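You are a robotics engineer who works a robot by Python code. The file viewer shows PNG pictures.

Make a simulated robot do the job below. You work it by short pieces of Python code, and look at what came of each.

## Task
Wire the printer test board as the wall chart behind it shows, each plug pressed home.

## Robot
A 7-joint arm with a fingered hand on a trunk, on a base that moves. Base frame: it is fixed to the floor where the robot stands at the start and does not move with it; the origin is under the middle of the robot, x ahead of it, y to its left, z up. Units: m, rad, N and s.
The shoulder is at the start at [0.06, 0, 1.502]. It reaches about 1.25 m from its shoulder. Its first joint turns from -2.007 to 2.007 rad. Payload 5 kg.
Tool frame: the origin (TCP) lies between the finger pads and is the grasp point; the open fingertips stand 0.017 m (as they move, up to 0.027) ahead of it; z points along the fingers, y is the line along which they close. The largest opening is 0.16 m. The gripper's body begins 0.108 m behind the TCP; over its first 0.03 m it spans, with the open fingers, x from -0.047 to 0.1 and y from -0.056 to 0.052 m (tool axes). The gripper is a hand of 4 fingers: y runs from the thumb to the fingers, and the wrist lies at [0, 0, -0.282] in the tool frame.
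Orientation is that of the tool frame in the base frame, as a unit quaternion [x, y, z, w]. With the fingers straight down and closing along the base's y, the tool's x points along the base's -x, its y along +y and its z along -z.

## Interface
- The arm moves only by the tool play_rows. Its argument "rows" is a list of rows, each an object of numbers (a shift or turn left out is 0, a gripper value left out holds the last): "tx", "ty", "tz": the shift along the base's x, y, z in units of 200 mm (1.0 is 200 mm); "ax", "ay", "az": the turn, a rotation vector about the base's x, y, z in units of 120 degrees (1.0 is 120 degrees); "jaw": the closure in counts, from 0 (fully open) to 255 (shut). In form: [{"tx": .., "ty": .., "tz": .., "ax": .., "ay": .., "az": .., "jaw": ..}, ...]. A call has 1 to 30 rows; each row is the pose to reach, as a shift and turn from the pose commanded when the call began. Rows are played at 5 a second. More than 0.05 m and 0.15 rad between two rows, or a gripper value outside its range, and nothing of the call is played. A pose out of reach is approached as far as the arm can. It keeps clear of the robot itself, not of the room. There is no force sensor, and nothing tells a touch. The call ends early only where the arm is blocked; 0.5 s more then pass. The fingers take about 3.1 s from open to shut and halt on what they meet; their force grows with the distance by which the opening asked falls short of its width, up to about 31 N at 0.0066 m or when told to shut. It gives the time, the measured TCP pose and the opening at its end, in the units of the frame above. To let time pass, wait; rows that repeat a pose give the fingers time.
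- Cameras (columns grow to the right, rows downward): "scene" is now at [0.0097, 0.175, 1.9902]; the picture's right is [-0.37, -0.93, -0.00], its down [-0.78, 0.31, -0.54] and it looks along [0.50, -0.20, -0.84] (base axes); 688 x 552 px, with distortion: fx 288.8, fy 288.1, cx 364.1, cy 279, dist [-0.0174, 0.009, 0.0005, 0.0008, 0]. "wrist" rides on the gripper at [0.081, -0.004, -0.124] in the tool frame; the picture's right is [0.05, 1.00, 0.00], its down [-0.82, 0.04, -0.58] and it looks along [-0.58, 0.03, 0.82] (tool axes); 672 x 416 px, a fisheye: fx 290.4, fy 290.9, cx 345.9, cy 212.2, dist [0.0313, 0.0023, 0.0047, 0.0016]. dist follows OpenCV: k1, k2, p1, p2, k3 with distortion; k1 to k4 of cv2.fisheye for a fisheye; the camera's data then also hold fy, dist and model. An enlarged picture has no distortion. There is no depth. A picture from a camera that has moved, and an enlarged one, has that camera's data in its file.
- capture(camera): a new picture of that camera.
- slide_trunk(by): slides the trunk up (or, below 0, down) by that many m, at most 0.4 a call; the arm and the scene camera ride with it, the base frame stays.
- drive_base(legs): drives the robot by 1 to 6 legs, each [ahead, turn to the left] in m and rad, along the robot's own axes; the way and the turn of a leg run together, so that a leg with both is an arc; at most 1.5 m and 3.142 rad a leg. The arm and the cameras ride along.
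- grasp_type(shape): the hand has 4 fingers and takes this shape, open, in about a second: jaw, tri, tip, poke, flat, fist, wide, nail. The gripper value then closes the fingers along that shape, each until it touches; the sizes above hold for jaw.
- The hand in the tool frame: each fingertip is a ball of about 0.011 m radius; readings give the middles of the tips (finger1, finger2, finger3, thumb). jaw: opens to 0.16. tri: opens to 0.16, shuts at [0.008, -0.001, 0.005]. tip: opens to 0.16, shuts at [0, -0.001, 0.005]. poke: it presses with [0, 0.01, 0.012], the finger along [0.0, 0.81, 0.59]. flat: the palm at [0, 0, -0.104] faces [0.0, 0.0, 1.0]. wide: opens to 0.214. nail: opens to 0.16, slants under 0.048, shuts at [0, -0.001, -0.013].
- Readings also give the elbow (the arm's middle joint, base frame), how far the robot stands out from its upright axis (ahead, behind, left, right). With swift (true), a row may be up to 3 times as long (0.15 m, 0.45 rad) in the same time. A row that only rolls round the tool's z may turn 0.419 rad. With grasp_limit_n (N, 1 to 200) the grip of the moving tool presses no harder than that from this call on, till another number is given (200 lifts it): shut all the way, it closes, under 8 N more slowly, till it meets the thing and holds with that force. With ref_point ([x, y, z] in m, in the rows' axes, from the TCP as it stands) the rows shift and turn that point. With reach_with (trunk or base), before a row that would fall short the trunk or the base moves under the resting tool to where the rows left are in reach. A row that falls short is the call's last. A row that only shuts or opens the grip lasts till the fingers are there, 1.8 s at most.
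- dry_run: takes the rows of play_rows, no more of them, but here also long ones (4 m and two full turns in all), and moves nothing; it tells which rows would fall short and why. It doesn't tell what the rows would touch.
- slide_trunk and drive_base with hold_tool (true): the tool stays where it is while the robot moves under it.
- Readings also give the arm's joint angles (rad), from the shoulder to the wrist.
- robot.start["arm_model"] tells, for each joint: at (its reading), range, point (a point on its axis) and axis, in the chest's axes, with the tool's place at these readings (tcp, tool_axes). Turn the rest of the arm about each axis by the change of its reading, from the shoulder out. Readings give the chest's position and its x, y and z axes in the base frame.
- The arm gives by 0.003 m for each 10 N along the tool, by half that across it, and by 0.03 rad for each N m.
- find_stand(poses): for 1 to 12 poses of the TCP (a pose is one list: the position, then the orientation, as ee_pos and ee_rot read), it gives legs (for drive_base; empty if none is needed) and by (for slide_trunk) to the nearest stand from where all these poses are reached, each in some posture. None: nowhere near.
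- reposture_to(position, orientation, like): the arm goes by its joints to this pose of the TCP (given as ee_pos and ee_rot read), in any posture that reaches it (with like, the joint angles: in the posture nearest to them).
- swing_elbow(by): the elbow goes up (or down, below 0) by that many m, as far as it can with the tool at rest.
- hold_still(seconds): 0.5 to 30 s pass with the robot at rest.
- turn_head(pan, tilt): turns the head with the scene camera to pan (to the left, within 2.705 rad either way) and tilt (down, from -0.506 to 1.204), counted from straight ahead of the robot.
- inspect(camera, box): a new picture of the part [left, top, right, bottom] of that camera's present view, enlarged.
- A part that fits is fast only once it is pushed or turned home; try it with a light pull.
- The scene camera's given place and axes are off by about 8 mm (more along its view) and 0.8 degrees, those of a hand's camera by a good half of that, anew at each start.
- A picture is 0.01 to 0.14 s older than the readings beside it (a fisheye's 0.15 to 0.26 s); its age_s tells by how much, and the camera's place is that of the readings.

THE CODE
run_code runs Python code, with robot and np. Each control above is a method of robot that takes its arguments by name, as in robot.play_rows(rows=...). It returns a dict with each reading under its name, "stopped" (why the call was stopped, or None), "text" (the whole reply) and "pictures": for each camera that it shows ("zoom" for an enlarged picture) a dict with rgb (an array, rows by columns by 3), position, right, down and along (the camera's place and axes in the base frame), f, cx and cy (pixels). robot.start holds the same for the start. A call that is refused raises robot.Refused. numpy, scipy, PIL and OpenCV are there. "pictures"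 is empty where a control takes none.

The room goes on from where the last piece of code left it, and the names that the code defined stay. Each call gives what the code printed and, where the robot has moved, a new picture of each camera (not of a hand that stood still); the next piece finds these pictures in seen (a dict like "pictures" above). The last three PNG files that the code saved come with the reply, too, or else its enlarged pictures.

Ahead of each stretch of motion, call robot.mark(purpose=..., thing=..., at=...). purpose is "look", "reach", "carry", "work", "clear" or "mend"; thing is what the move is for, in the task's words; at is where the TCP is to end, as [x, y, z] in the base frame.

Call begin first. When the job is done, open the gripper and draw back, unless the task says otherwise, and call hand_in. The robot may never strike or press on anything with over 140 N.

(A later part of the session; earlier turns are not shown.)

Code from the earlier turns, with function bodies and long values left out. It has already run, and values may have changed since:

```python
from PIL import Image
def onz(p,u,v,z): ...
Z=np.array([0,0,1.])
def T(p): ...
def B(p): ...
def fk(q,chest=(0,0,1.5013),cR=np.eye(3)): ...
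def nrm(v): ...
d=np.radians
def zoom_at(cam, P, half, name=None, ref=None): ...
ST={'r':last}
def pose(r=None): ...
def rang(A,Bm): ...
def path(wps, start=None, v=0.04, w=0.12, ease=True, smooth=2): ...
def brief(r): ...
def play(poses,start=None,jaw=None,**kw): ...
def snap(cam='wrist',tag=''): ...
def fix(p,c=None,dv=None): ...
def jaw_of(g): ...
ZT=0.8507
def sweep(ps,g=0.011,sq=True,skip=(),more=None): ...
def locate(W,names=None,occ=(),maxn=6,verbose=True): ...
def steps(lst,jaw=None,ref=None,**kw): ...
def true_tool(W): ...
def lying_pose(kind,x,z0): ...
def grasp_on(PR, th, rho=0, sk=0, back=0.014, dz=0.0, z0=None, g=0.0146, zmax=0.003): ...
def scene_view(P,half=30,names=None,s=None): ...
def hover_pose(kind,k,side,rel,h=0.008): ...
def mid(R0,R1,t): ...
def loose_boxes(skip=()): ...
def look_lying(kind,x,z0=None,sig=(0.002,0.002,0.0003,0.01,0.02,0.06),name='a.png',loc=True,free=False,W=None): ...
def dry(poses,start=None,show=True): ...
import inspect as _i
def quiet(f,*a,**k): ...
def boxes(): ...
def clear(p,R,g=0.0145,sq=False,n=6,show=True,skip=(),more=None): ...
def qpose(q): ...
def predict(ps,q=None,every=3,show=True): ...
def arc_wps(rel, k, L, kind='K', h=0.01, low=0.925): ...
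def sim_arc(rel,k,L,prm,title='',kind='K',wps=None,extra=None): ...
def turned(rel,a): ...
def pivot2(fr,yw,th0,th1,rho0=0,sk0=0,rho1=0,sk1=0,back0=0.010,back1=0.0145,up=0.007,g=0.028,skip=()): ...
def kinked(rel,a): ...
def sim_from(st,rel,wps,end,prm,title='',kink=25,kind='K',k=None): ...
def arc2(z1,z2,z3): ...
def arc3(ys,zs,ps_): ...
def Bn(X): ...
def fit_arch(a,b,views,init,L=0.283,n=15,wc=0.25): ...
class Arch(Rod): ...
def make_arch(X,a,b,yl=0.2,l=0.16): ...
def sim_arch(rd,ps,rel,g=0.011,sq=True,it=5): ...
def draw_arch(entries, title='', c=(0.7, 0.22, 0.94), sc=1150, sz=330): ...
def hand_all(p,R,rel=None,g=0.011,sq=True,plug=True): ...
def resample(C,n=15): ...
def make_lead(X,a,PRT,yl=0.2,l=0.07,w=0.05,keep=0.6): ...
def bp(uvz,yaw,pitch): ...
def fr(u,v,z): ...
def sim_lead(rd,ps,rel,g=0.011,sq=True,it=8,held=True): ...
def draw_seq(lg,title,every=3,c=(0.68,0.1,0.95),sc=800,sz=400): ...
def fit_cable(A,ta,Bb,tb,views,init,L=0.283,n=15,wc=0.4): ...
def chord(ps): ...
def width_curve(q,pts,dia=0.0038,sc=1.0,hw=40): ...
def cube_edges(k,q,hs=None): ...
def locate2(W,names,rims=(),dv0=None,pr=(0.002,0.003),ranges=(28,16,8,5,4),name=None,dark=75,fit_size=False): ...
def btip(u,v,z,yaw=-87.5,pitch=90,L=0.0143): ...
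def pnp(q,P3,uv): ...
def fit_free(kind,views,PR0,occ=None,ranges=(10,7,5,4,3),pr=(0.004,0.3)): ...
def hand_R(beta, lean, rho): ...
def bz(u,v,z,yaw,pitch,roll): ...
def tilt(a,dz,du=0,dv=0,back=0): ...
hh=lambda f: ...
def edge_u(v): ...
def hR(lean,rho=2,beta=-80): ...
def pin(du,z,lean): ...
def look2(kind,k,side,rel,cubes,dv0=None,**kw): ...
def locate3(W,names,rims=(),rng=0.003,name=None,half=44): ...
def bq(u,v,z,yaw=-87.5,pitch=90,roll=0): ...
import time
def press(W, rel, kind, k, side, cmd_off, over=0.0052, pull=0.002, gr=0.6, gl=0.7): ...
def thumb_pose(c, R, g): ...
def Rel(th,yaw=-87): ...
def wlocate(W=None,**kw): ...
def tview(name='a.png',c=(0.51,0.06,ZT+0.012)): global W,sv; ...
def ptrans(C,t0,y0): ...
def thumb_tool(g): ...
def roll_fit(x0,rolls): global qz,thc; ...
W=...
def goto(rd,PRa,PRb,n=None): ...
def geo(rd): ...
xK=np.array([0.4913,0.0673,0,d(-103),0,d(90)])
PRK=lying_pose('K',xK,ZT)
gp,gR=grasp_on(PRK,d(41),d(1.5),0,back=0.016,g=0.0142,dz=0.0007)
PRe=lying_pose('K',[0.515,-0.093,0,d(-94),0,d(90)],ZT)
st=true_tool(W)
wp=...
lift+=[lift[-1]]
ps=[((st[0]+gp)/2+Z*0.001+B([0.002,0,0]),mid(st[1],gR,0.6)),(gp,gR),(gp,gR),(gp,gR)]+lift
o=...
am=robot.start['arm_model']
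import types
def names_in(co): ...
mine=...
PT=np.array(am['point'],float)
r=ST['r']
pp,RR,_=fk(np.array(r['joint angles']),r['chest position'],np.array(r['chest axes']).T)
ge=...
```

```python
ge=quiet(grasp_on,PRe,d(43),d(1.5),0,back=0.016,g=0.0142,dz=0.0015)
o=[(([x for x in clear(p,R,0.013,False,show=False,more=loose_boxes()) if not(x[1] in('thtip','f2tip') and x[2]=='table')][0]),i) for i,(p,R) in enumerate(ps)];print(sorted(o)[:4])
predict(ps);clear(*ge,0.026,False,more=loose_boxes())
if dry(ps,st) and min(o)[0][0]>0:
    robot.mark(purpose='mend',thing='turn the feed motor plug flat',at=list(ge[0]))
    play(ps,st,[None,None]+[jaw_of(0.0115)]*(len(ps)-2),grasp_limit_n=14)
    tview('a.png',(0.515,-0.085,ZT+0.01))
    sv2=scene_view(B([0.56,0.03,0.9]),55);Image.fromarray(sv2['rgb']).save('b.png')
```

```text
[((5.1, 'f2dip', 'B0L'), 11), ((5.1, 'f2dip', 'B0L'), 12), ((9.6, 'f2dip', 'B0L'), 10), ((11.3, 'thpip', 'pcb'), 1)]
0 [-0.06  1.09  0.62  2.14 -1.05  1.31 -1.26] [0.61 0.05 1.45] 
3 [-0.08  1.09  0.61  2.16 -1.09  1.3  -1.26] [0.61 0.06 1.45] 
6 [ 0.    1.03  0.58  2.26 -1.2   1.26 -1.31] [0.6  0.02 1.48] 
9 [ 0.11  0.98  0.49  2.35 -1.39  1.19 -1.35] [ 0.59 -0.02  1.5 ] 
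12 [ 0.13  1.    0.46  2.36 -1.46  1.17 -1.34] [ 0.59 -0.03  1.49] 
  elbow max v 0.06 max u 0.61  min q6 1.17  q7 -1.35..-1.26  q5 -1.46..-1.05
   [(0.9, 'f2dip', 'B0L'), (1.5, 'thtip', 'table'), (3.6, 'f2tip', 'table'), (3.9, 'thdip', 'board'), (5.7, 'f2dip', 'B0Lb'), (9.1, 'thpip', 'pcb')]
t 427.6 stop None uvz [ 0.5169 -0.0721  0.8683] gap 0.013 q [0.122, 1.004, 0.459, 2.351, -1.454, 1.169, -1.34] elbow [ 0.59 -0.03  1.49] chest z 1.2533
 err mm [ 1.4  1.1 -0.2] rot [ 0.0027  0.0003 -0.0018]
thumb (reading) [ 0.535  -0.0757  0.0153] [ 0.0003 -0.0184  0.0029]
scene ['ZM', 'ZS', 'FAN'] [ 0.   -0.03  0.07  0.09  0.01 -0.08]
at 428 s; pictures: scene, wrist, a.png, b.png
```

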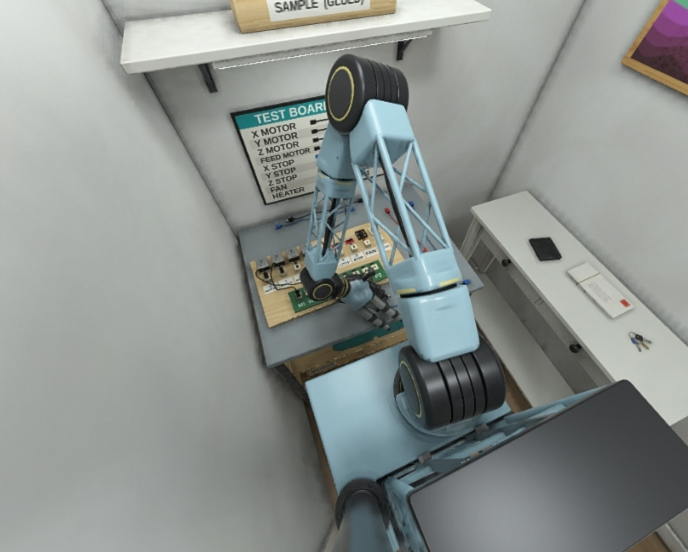

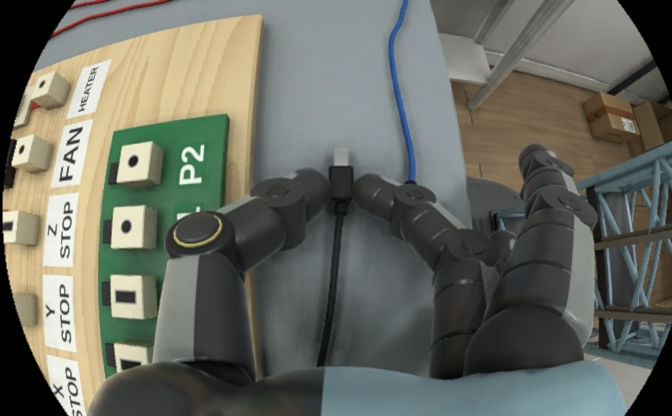

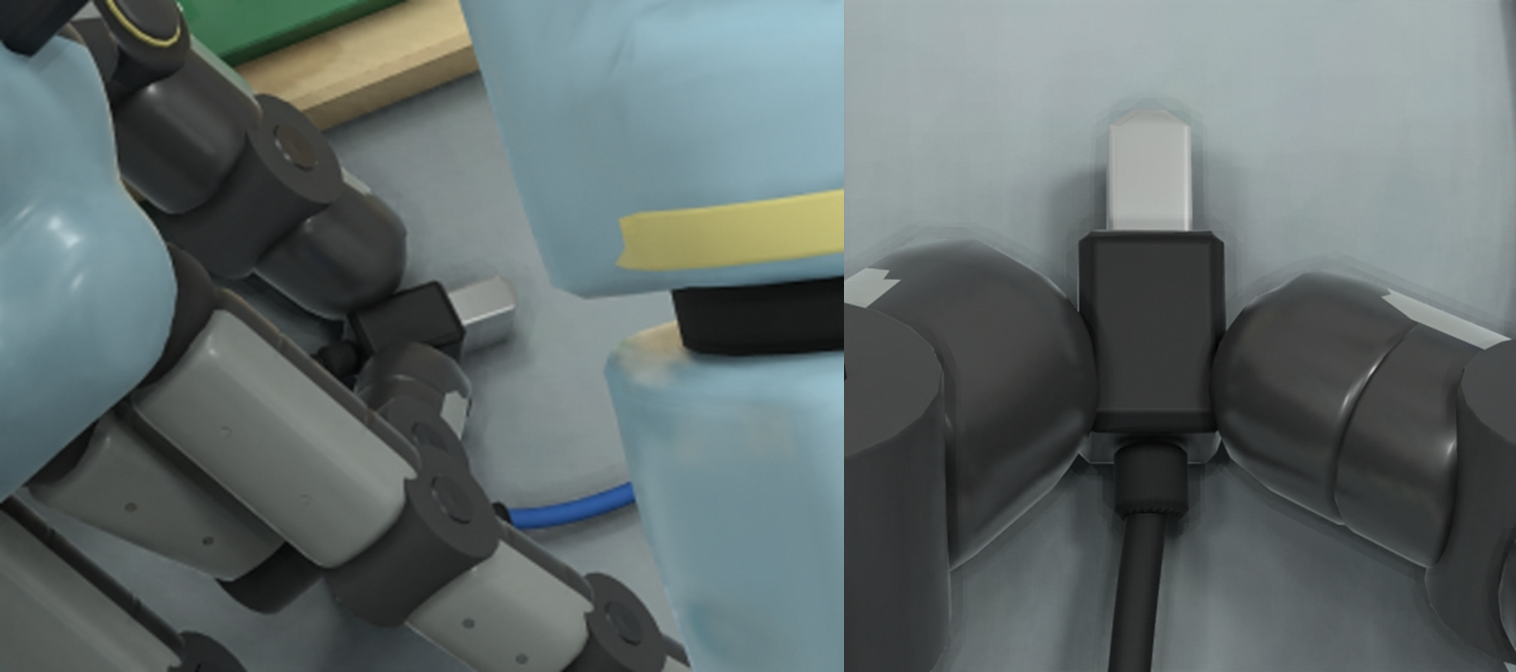

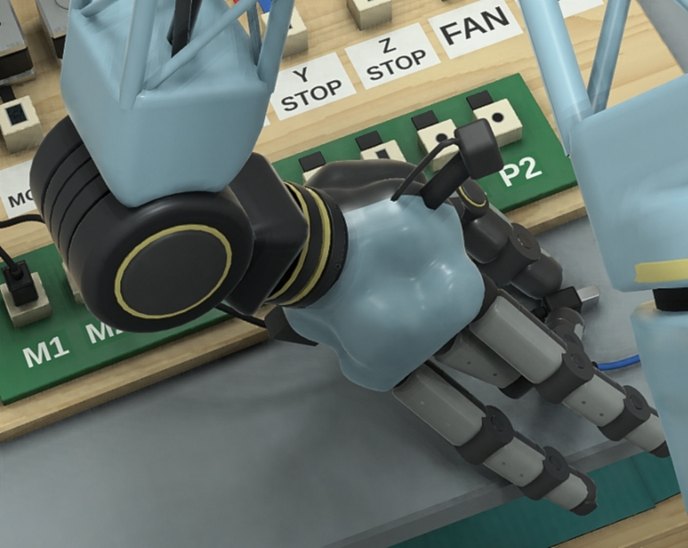

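```python
print(ST['r']['fingertips'])
steps([(0,0,0.0005),(0,0,0.001),(0,0,0.001),(0,0,0.001)],jaw=jaw_of(0.026));print(ST['r']['fingertips'])
tview('a.png',(0.515,-0.085,ZT+0.01))
```

```text
[[0.0302, 0.1049, -0.0003], [-0.0003, 0.0149, 0.0054], [-0.0291, 0.105, 0.0001], [0.0003, -0.0184, 0.0029]]
t 429.9 stop None uvz [ 0.5163 -0.0735  0.8697] gap 0.0279 q [0.122, 1.002, 0.457, 2.353, -1.457, 1.169, -1.337] elbow [ 0.59 -0.04  1.49] chest z 1.2533
[[0.0301, 0.1238, -0.0138], [-0.0004, 0.0222, 0.0066], [-0.0294, 0.1232, -0.0128], [-0.0004, -0.0278, 0.0047]]
thumb (reading) [ 0.5437 -0.0786  0.0148] [-0.0004 -0.0278  0.0047]
at 430 s; pictures: scene, wrist, a.png
```

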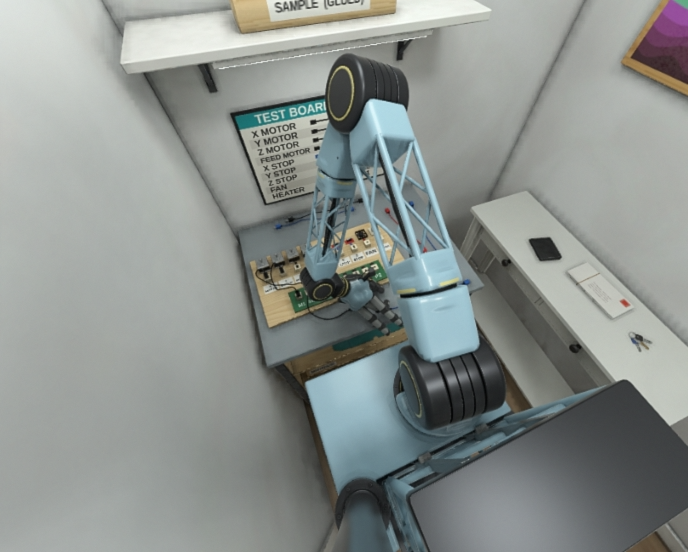

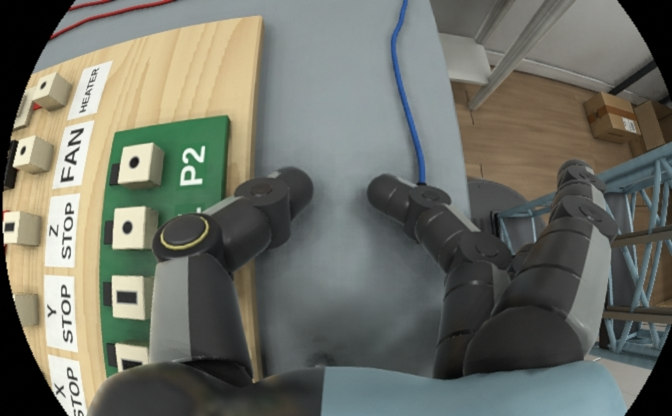

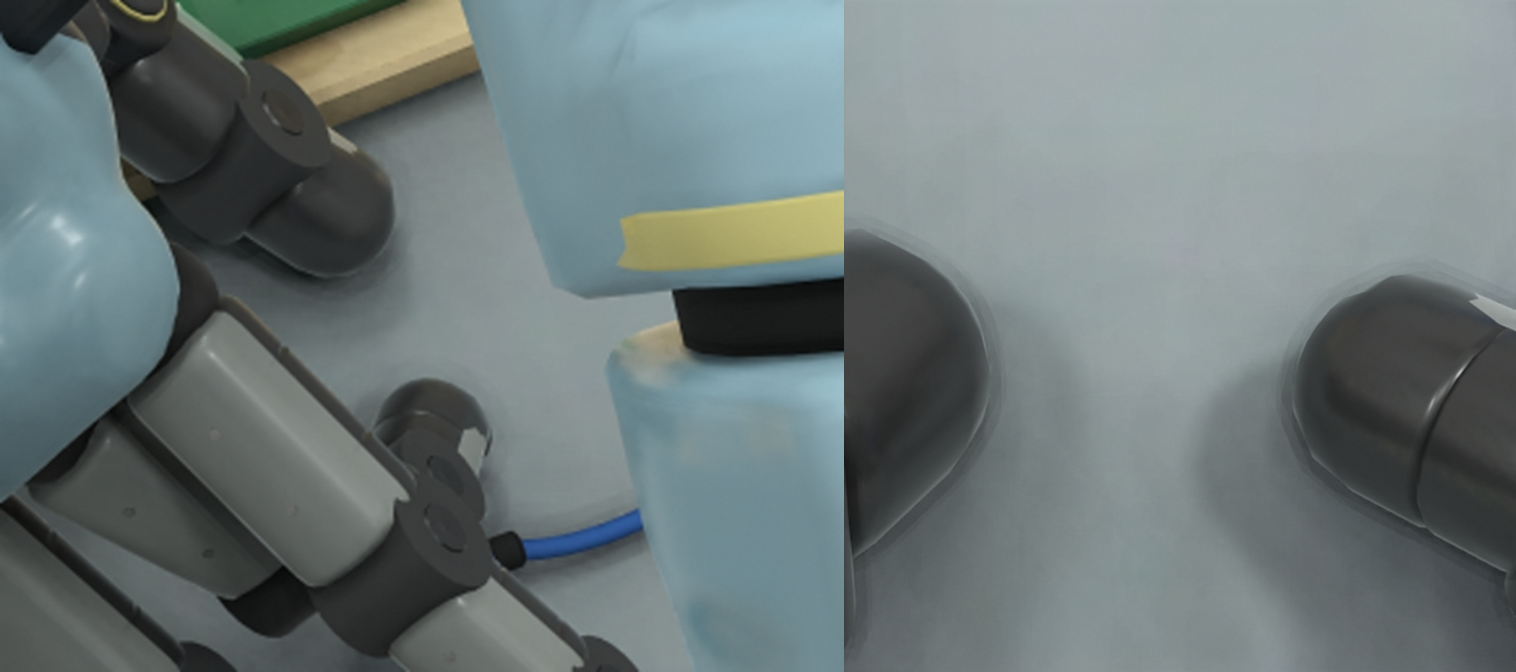

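```python
sv2=scene_view(B([0.54,0.08,0.88]),45);Image.fromarray(sv2['rgb']).save('b.png')
wz=zoom_at('wrist',B([0.51,0.03,ZT]),56,'a.png',W)
```

```text
scene ['ZM', 'ZS', 'FAN'] [ 0.02 -0.03  0.06  0.07  0.06 -0.03]
at 430 s; pictures: b.png, a.png
```

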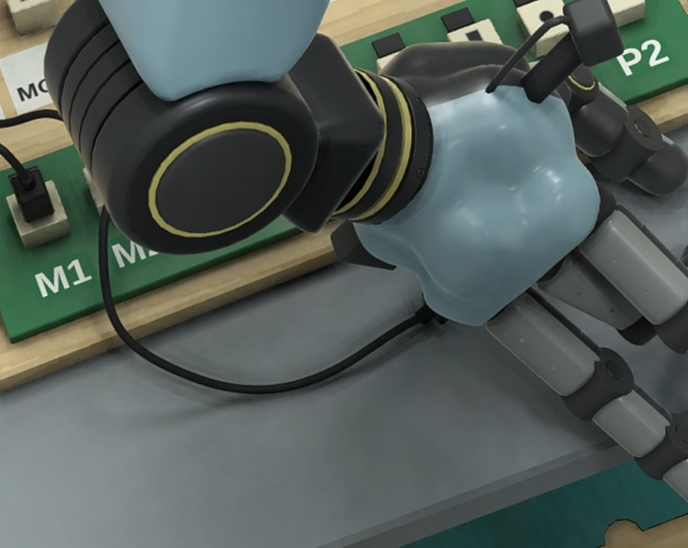

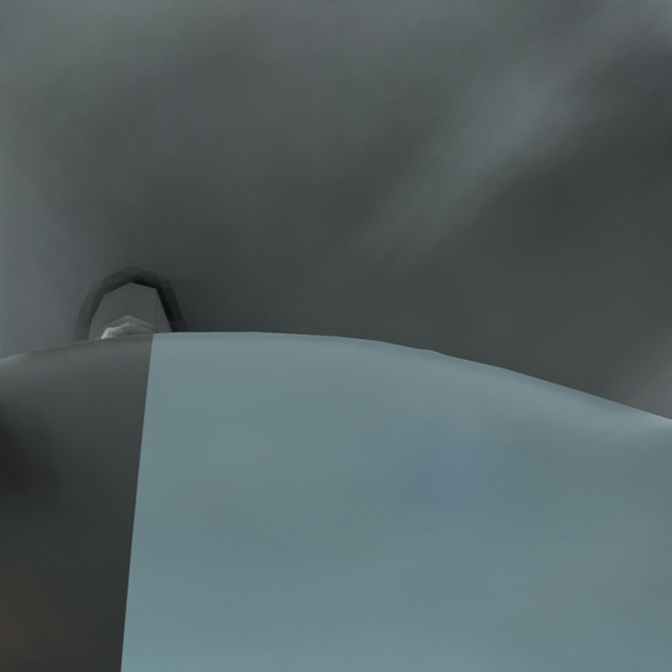

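```python
print({k:v for k,v in boxes().items() if k in('motFM','shFM','FM','YS','XS','swYS','swXS','pcb','board') or 'FM' in k})
PRs=lying_pose('K',[0.53,0.04,0,d(-80),0,d(90)],ZT)
for th in(30,36,43):
    g_=quiet(grasp_on,PRs,d(th),d(1.5),0,back=0.016,g=0.0142);rl=(g_[1].T@(PRs[0]-g_[0]),g_[1].T@PRs[1])
    for side in 'RL':
        h_=hover_pose('K','FM',side,rl,-0.0118);zt=T(h_[1][:,2])
        if zt[0]>0: continue
        print(th,side,np.round(zt,2),clear(*h_,0.011,True,show=False,skip=('FM',))[:3])
        pth=path([(B([0.62,0.0,0.98]),Rel(80,-70)),(B([0.72,0.07,0.98]),mid(Rel(80,-70),h_[1],0.6)),h_]);predict(pth,every=100)
```

```text
{'board': (array([ 0.565 , -0.2172,  0.8046]), array([0.852 , 0.3238, 0.8666])), 'pcb': (array([ 0.577 , -0.125 ,  0.8046]), array([0.663 , 0.225 , 0.8716])), 'FM': (array([0.7311, 0.1018, 0.8   ]), array([0.7531, 0.1238, 0.8874])), 'XS': (array([0.7331, 0.0459, 0.8   ]), array([0.7551, 0.0679, 0.8874])), 'YS': (array([ 0.735 , -0.0101,  0.8   ]), array([0.757 , 0.0119, 0.8874])), 'motFM': (array([0.7781, 0.0943, 0.8   ]), array([0.8211, 0.1363, 0.8991])), 'shaftFM': (array([0.7961, 0.1123, 0.8   ]), array([0.8031, 0.1183, 0.9186])), 'swXS': (array([0.784, 0.041, 0.8  ]), array([0.804 , 0.077 , 0.8696])), 'swYS': (array([ 0.786, -0.015,  0.8  ]), array([0.806 , 0.021 , 0.8696]))}
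30 R [-0.5  -0.03 -0.87] [(3.7, 'f1tip', 'leverYS'), (9.3, 'f1tip', 'swYS'), (11.5, 'f1tip', 'board')]
0 [ 0.15  0.96  0.48  2.37 -1.46  1.14 -1.39] [ 0.58 -0.04  1.51] 
20 [ 0.59  1.92  1.76  1.82 -1.45  2.01 -3.  ] [ 0.57 -0.23  1.09] ERR 0.102
  elbow max v -0.04 max u 0.58  min q6 0.71  q7 -3.00..-1.39  q5 -1.57..-1.01
36 R [-0.59 -0.04 -0.81] [(4.3, 'f1tip', 'leverYS'), (7.4, 'f1tip', 'swYS'), (8.9, 'f1tip', 'board')]
0 [ 0.15  0.96  0.48  2.37 -1.46  1.14 -1.39] [ 0.58 -0.04  1.51] 
20 [ 0.59  1.93  1.76  1.76 -1.37  2.01 -3.  ] [ 0.57 -0.23  1.09] ERR 0.105
  elbow max v -0.04 max u 0.58  min q6 0.70  q7 -3.00..-1.39  q5 -1.52..-0.98
43 R [-0.68 -0.04 -0.73] [(4.4, 'f1d', 'leverYS'), (6.0, 'f1tip', 'board'), (6.1, 'f1tip', 'swYS')]
0 [ 0.15  0.96  0.48  2.37 -1.46  1.14 -1.39] [ 0.58 -0.04  1.51] 
21 [ 0.59  1.94  1.76  1.7  -1.27  2.01 -3.  ] [ 0.56 -0.22  1.08] ERR 0.109
  elbow max v -0.04 max u 0.58  min q6 0.71  q7 -3.00..-1.39  q5 -1.46..-0.97
at 430 s; pictures: none, as the robot has not moved
```

```python
locate(W);q=fix(wz,None,W['dv']);tipK=T(onz(q,133,290,ZT+0.010));rearK=T(onz(sv2,425,315,ZT+0.009));print(tipK,rearK)
a_=nrm((tipK-rearK)*[1,1,0]);fr=tipK-a_*0.0135;yw=np.degrees(np.arctan2(a_[1],a_[0]));print(fr,yw,'edge',edge_u(fr[1]))
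p0,R0=pose();R1_=Rel(50,-70);tl=np.array([0.0003,-0.0265,0.004])
tg=(B([0.548,fr[1]+0.012,ZT+0.036])-R1_@tl,R1_)
ps=path([(p0+B([0,0.012,0.016]),mid(R0,R1_,0.1)),(tg[0]+B([0,-0.03,0.004]),mid(R0,R1_,0.8)),tg],(p0,R0),v=0.03);ps+=[ps[-1]]
sweep(ps,0.026,False,more=loose_boxes());predict(ps);print(dry(ps,(p0,R0)))
```

```text
cam  S3:27/0.06 P1:20/0.07 P2:21/0.12 HEAT:21/0.16 dv [ 0.05 -1.11 -0.83 -0.82  0.67  0.62] sd [0.18 0.24 0.26]
[0.5307 0.0138 0.8607] [0.5188 0.0504 0.8597]
[0.5265 0.0267 0.8607] -71.9747896752992 edge 0.5661352562065741
  min clearance [((10.8, 'thdip', 'board'), 0), ((13.6, 'thtip', 'board'), 6), ((13.6, 'thtip', 'board'), 7)]
0 [ 0.12  0.97  0.47  2.37 -1.45  1.17 -1.35] [ 0.58 -0.03  1.5 ] 
3 [ 0.05  0.93  0.54  2.45 -1.57  1.15 -1.36] [0.57 0.   1.52] 
6 [-0.01  0.94  0.58  2.47 -1.63  1.16 -1.36] [0.57 0.03 1.52] 
7 [-0.01  0.94  0.58  2.47 -1.63  1.16 -1.36] [0.57 0.03 1.52] 
  elbow max v 0.03 max u 0.58  min q6 1.15  q7 -1.36..-1.35  q5 -1.63..-1.45
True
at 430 s; pictures: scene, wrist, 1655_zoom.png, 1656_zoom.png, 1657_zoom.png
```

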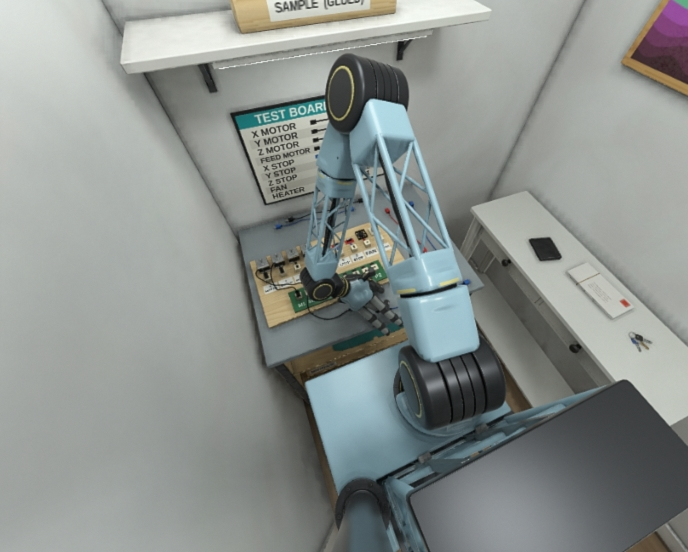

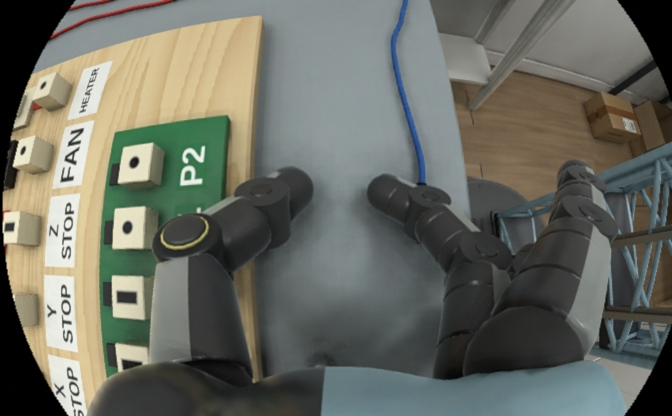

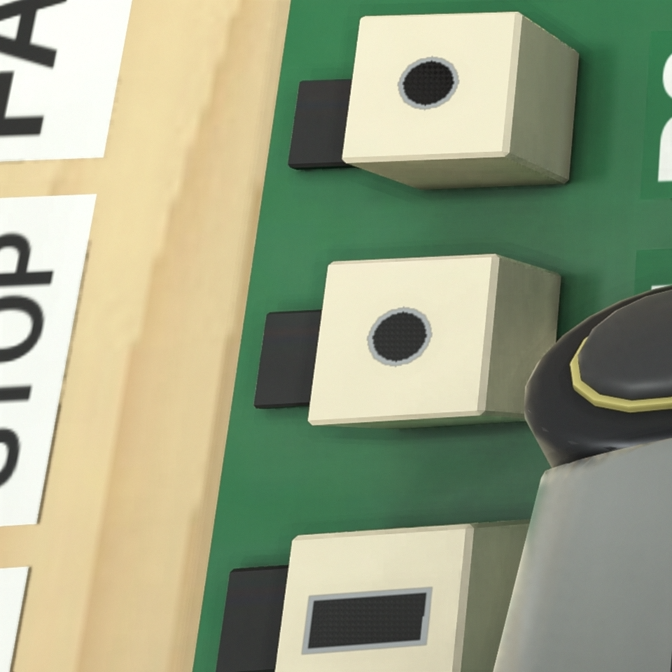

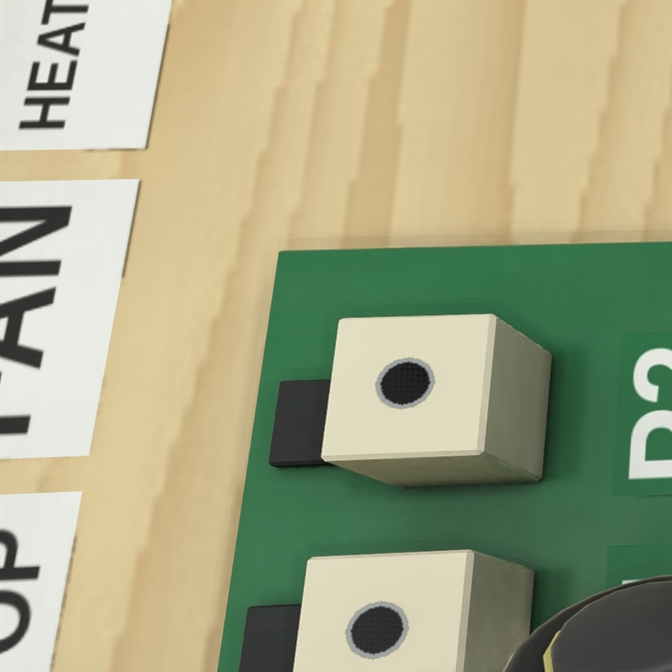

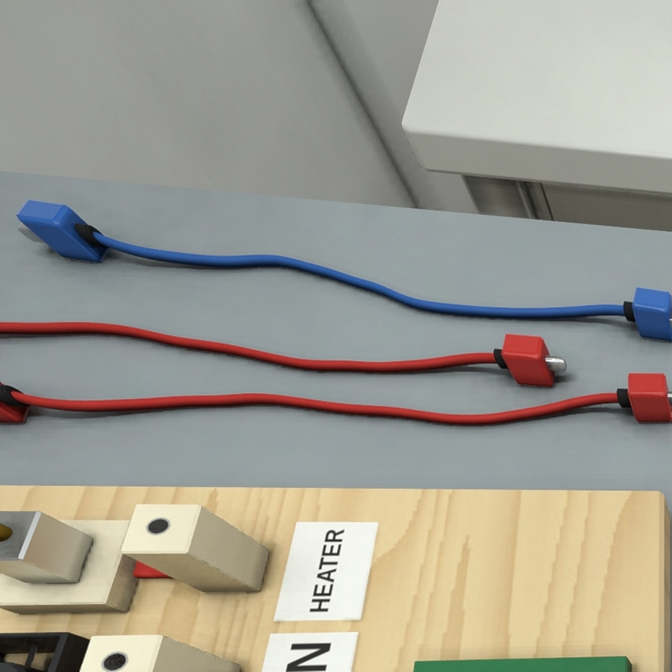

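```python
robot.mark(purpose='mend',thing='roll the feed motor plug flat',at=list(tg[0]))
play(ps,(p0,R0));time.sleep(0.4)
W,x2,PR2=look_lying('K',[fr[0],fr[1],0,d(yw),0,d(90)],sig=(0.003,0.003,0.0003,0.05,0.03,0.06))
P,R=true_tool(W);ft=np.array(W['rd']['fingertips']);print('thumb',T(P+R@ft[3])-[0,0,ZT])
sv2=scene_view(B([0.55,0.09,0.88]),45);Image.fromarray(sv2['rgb']).save('b.png')
```

```text
t 431.9 stop None uvz [0.5202 0.0328 0.8901] gap 0.0259 q [-0.014, 0.937, 0.578, 2.478, -1.632, 1.157, -1.349] elbow [0.57 0.03 1.52] chest z 1.2532
 err mm [-1.9  0.5  0.5] rot [ 0.0007 -0.0013  0.0046]
cam  S1:31/0.08 M4:20/0.04 S2:15/0.02 S3:26/0.08 P1:23/0.14 XS:25/0.16 dv [ 0.03  0.04 -0.71  0.53  0.48 -0.25] sd [0.13 0.24 0.18]
search 0.54 (next 0.53) [ -0.7  -1.6   0.3 -10.1  45.4  33.5]
search 0.57 (next -) [ 0.  -0.   0.1  0.8  2.2  2.8]
plug front [0.5281 0.0278 0.8579] yaw,pitch,roll [-69.2  -2.1  89.4] lift mm -0.9
thumb [0.5446 0.0382 0.0372]
scene ['XS', 'YS', 'ZS', 'FAN', 'M4', 'S3', 'P1', 'P2'] [ 0.1  -0.16  0.1   0.11  0.21 -0.24]
at 432 s; pictures: scene, wrist, a.png, b.png
```

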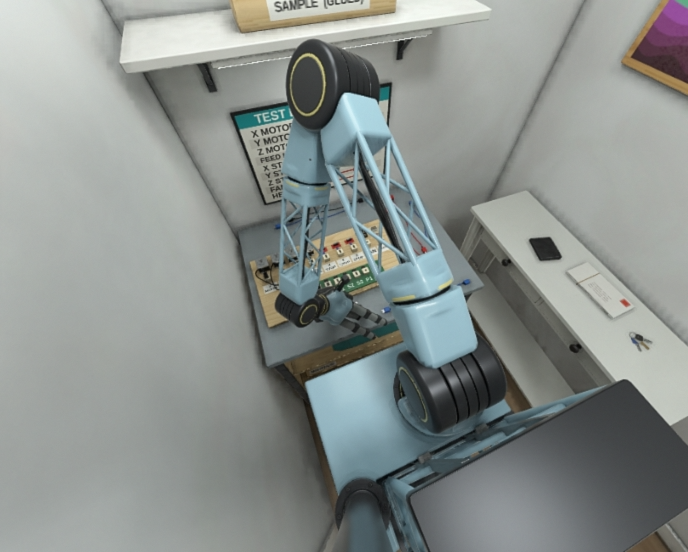

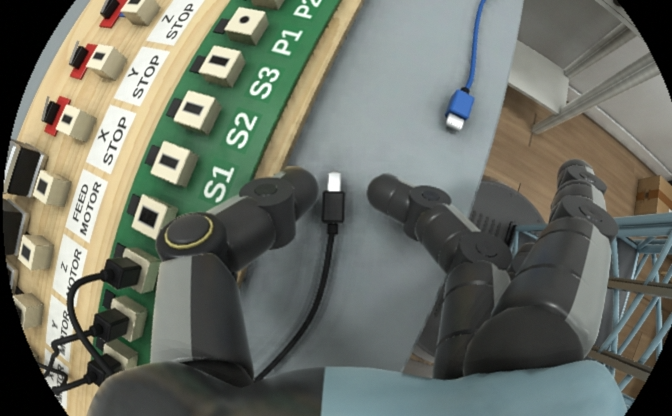

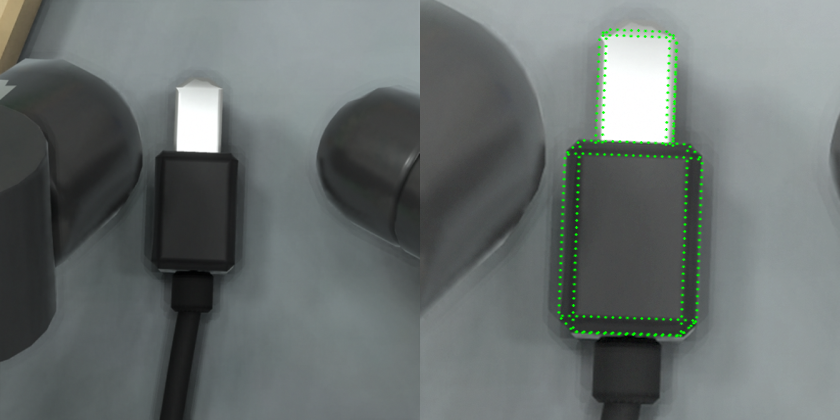

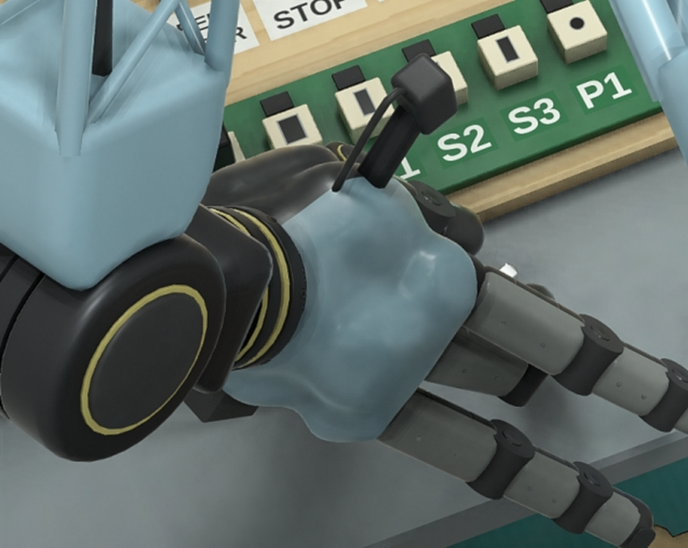

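```python
def thumb_path(c0,h0,seq,R0,R1,turn=0.65,tl=None):
    # seq: (forward mm, height mm, share of the hand's turn); c0 start in table frame, h0 heading
    tl=np.array(ST['r']['fingertips'][3]) if tl is None else tl;c=np.array(c0[:2],float);x=0;out=[]
    for xs,z,f in seq:
        h=d(h0-turn*(x+xs)/2);c=c+np.array([np.cos(h),np.sin(h)])*(xs-x)/1000;x=xs;R=mid(R0,R1,f);out.append((B([c[0],c[1],ZT+z/1000])-R@tl,R))
    return out
a_=PR2[1][:,0]*[1,1,0];a_=nrm(a_);bk=np.cross(Z,a_);c0_=T(PR2[0]-a_*0.0095+bk*0.0218);print(c0_)
st=true_tool(W)
ps=thumb_path(c0_,200,[(0,28,0),(0,20,0),(0,16.3,0),(1.5,16,0.03),(4,18,0.12),(7,20.3,0.25),(11,22.5,0.4),(15,24.2,0.55),(19,25.5,0.7),(23,26.4,0.85),(26,26.8,1),(26,26.8,1)],st[1],Rel(44,-86),tl=np.array([0.0003,-0.026,0.004]))
o=[(([x for x in clear(p,R,0.026,False,show=False,more=loose_boxes()) if not(x[1] in('thtip','f2tip') and x[2]=='table')][0]),i) for i,(p,R) in enumerate(ps)];print(sorted(o)[:3]);predict(ps)
if dry(ps,st) and min(o)[0][0]>1.5:
    play(ps,st);tview('b.png',(0.505,0.04,ZT+0.01))
```

```text
[0.5451 0.0444 0.8579]
[((4.4, 'thd', 'board'), 2), ((5.3, 'thdip', 'board'), 3), ((6.3, 'thd', 'board'), 1)]
0 [-0.03  0.96  0.57  2.47 -1.64  1.16 -1.34] [0.58 0.04 1.51] 
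3 [-0.04  0.99  0.56  2.45 -1.65  1.17 -1.31] [0.59 0.04 1.5 ] 
6 [-0.05  1.    0.57  2.42 -1.54  1.19 -1.29] [0.59 0.05 1.49] 
9 [-0.06  1.01  0.58  2.38 -1.41  1.23 -1.26] [0.59 0.05 1.49] 
11 [-0.06  1.02  0.58  2.36 -1.38  1.24 -1.25] [0.59 0.06 1.48] 
  elbow max v 0.06 max u 0.59  min q6 1.16  q7 -1.34..-1.25  q5 -1.66..-1.38
t 434.8 stop None uvz [0.4954 0.042  0.8776] gap 0.0264 q [-0.063, 1.026, 0.588, 2.36, -1.377, 1.243, -1.244] elbow [0.59 0.05 1.48] chest z 1.2529
 err mm [ 1.8  1.5 -2.5] rot [ 0.0012 -0.0011 -0.0002]
thumb (reading) [0.5212 0.0406 0.0237] [-0.0001 -0.0256  0.0045]
at 435 s; pictures: scene, wrist, b.png
```

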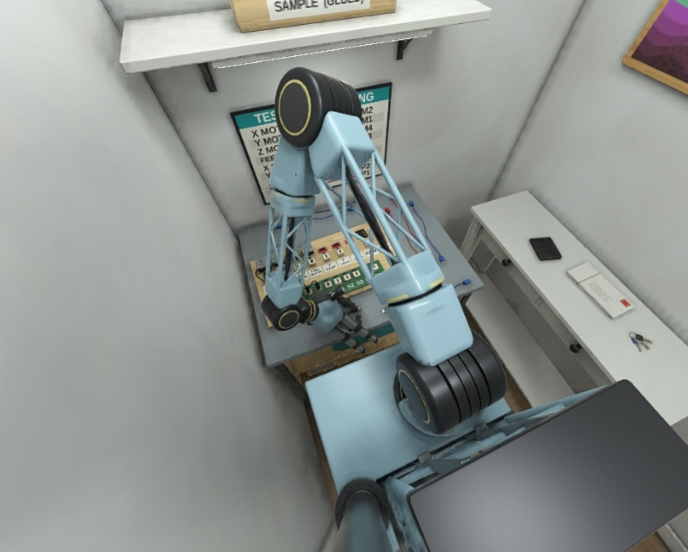

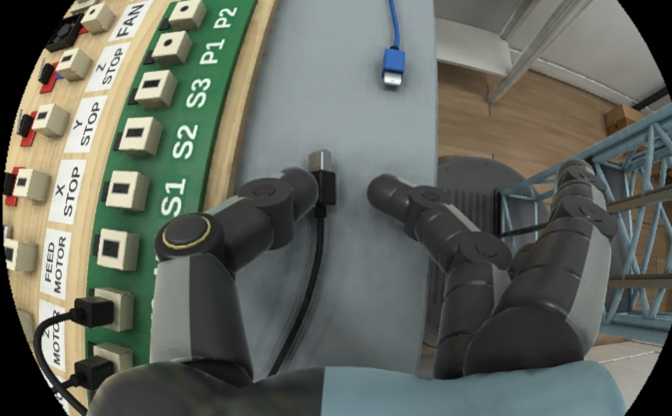

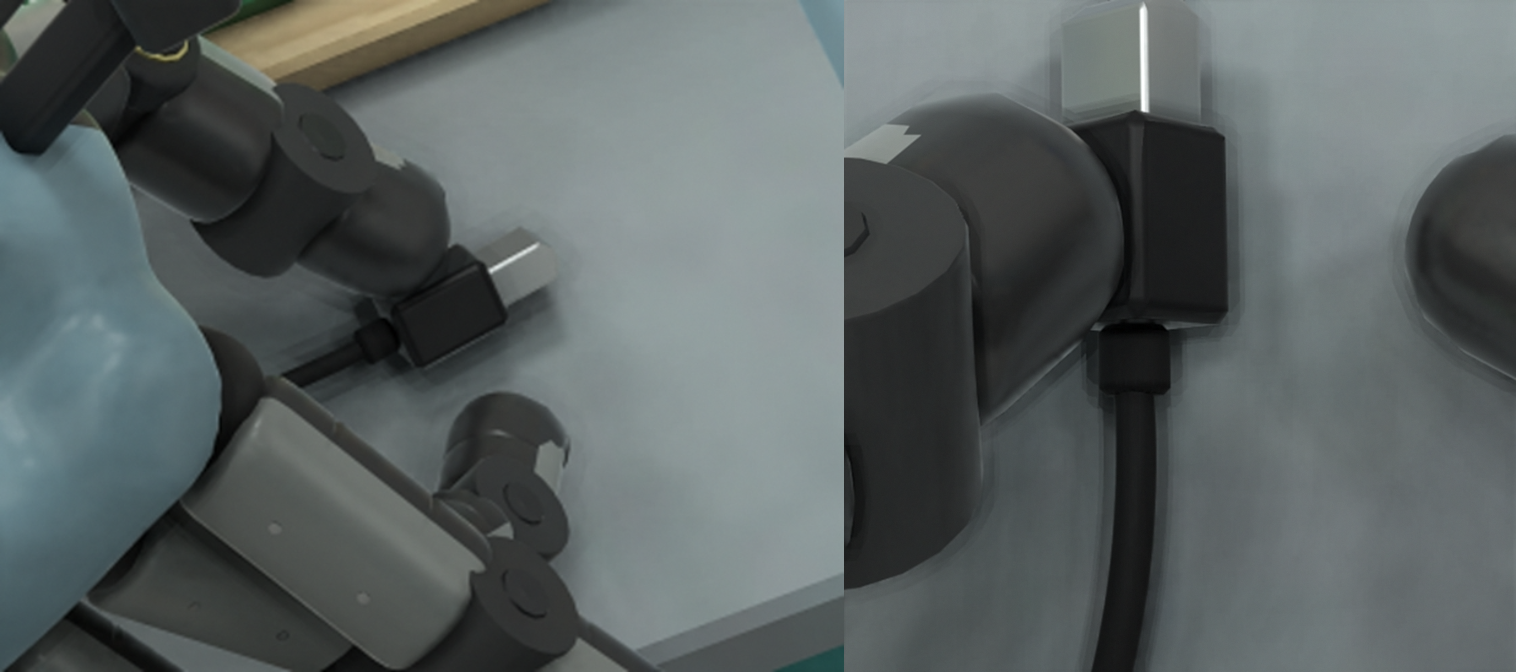

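```python
res=roll_fit((0.5075,0.0262,-83),(128,134,140,146))
```

```text
cam  M4:25/0.05 S1:29/0.12 S2:22/0.09 S3:22/0.07 P1:17/0.09 YS:21/0.12 dv [ 1.39  0.78 -1.04 -1.96  1.08  0.  ] sd [0.14 0.24 0.18]
thumb [0.5196 0.0402 0.0256]
128 [ 0.509   0.0246 -0.    ] [-84.1   2.9 128. ] 0.85 thumb in plug mm [-15.2   4.9 -19.2]
134 [0.5092 0.0246 0.0001] [-83.  -4. 134.] 0.73 thumb in plug mm [-13.1   3.1 -19.9]
140 [0.5092 0.0246 0.0001] [-83.3  -4.9 140. ] 0.73 thumb in plug mm [-13.   1. -20.]
146 [0.5095 0.0247 0.0001] [-81.2  -5.3 146. ] 0.73 thumb in plug mm [-12.3  -1.3 -20. ]
at 435 s; pictures: a.png
```

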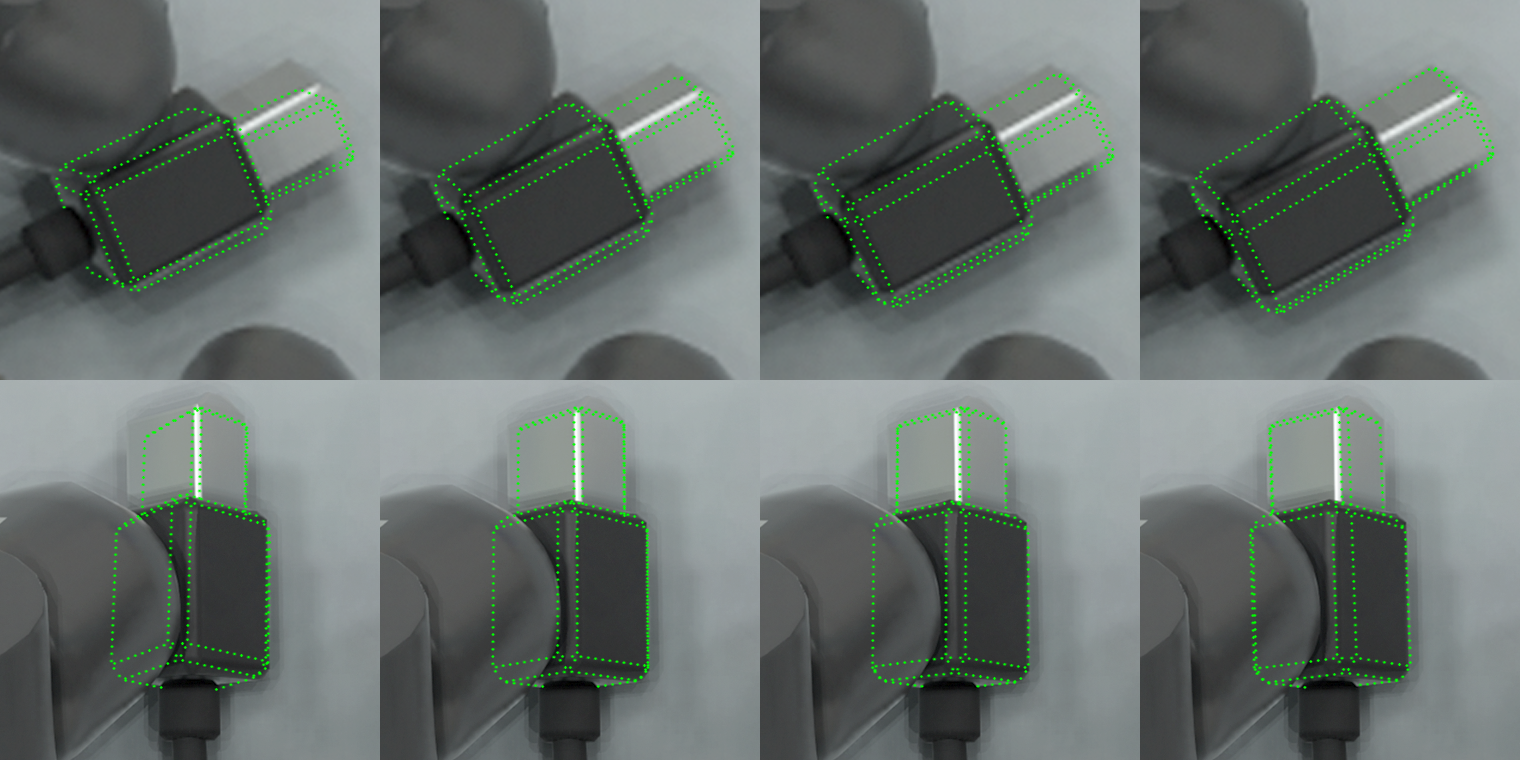

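```python
seq=[(0.0,-0.001),(0.0008,-0.0019),(0.003,-0.0019),(0.007,-0.001),(0.011,-0.0003),(0.013,-0.0003),(0.013,-0.0003)]
steps([(-a*0.995,-a*0.1,z) for a,z in seq]);tview('a.png',(0.503,0.035,ZT+0.01))
```

```text
t 436.4 stop None uvz [0.483  0.04   0.8776] gap 0.026 q [-0.073, 1.028, 0.588, 2.381, -1.379, 1.237, -1.213] elbow [0.59 0.06 1.48] chest z 1.253
thumb (reading) [0.5086 0.0383 0.0229] [-0.0005 -0.0254  0.0053]
at 437 s; pictures: scene, wrist, a.png
```

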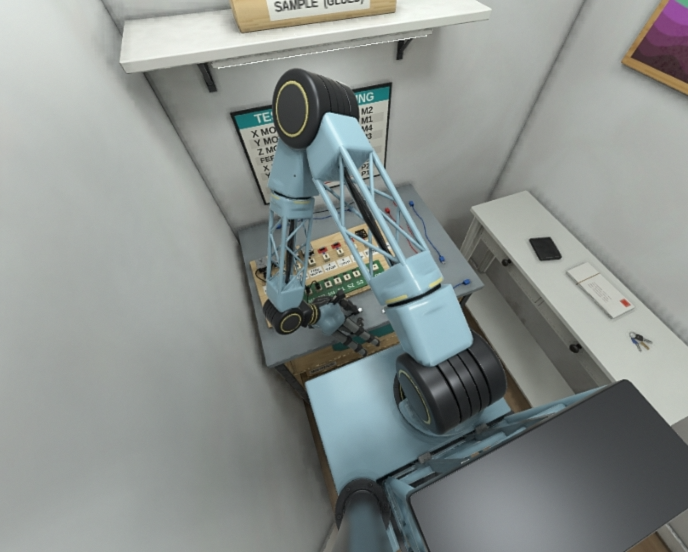

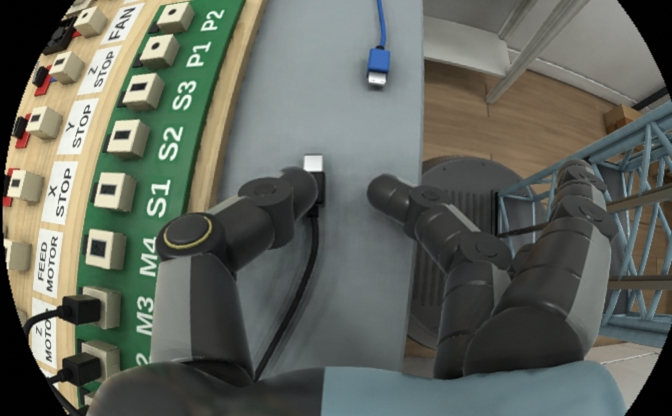

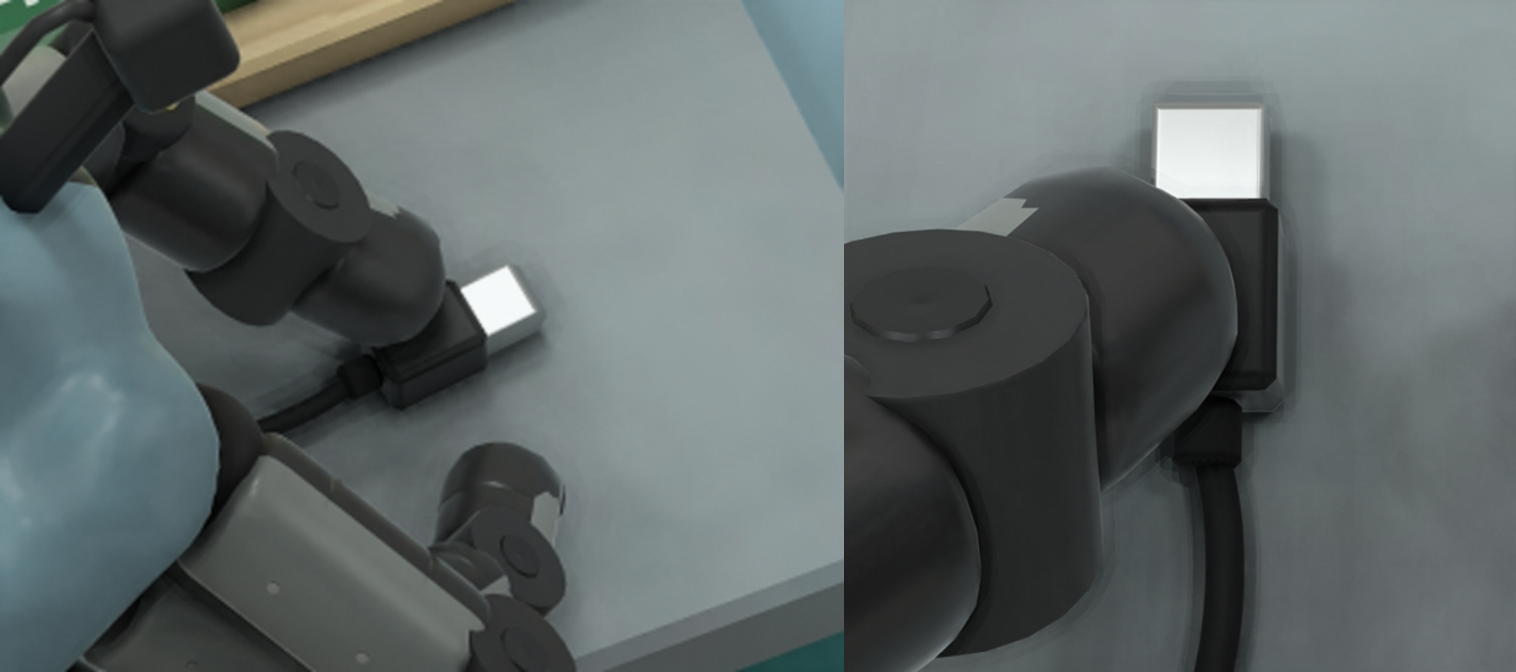

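```python
res=roll_fit((0.503,0.0245,-84),(168,174,180))
c_a=zoom_at('wrist',B([0.52,0.08,ZT+0.01]),100,None,W)
robot.mark(purpose='work',thing='hold the feed motor plug flat till its cable settles',at=list(pose()[0]))
r=robot.hold_still(seconds=20);ST['r']=r;brief(r)
W=snap();c_b=zoom_at('wrist',B([0.52,0.08,ZT+0.01]),100,None,W)
Image.fromarray(np.hstack([c_a['rgb'],np.dstack([c_a['rgb'][...,1],c_b['rgb'][...,1],c_b['rgb'][...,1]])])).save('b.png')
```

```text
cam  M4:24/0.11 S1:22/0.03 S2:25/0.09 S3:25/0.13 P1:22/0.17 YS:21/0.28 dv [-0.38 -0.87 -1.1   0.18 -0.84  1.47] sd [0.15 0.24 0.17]
thumb [0.5084 0.0385 0.0245]
168 [0.5032 0.0245 0.    ] [-88.1   7.1 168. ] 0.94 thumb in plug mm [-15.7  -2.4 -15.6]
174 [ 0.5032  0.0243 -0.    ] [-85.9   8.1 174. ] 0.89 thumb in plug mm [-16.   -4.5 -15.6]
180 [ 0.5031  0.0241 -0.0001] [-81.9   7.5 180. ] 0.89 thumb in plug mm [-15.7  -7.2 -15.9]
t 456.5 stop None uvz [0.483  0.0397 0.8772] gap 0.0271 q [-0.073, 1.028, 0.586, 2.381, -1.381, 1.237, -1.213] elbow [0.59 0.06 1.48] chest z 1.253
at 457 s; pictures: scene, wrist, a.png, b.png
```

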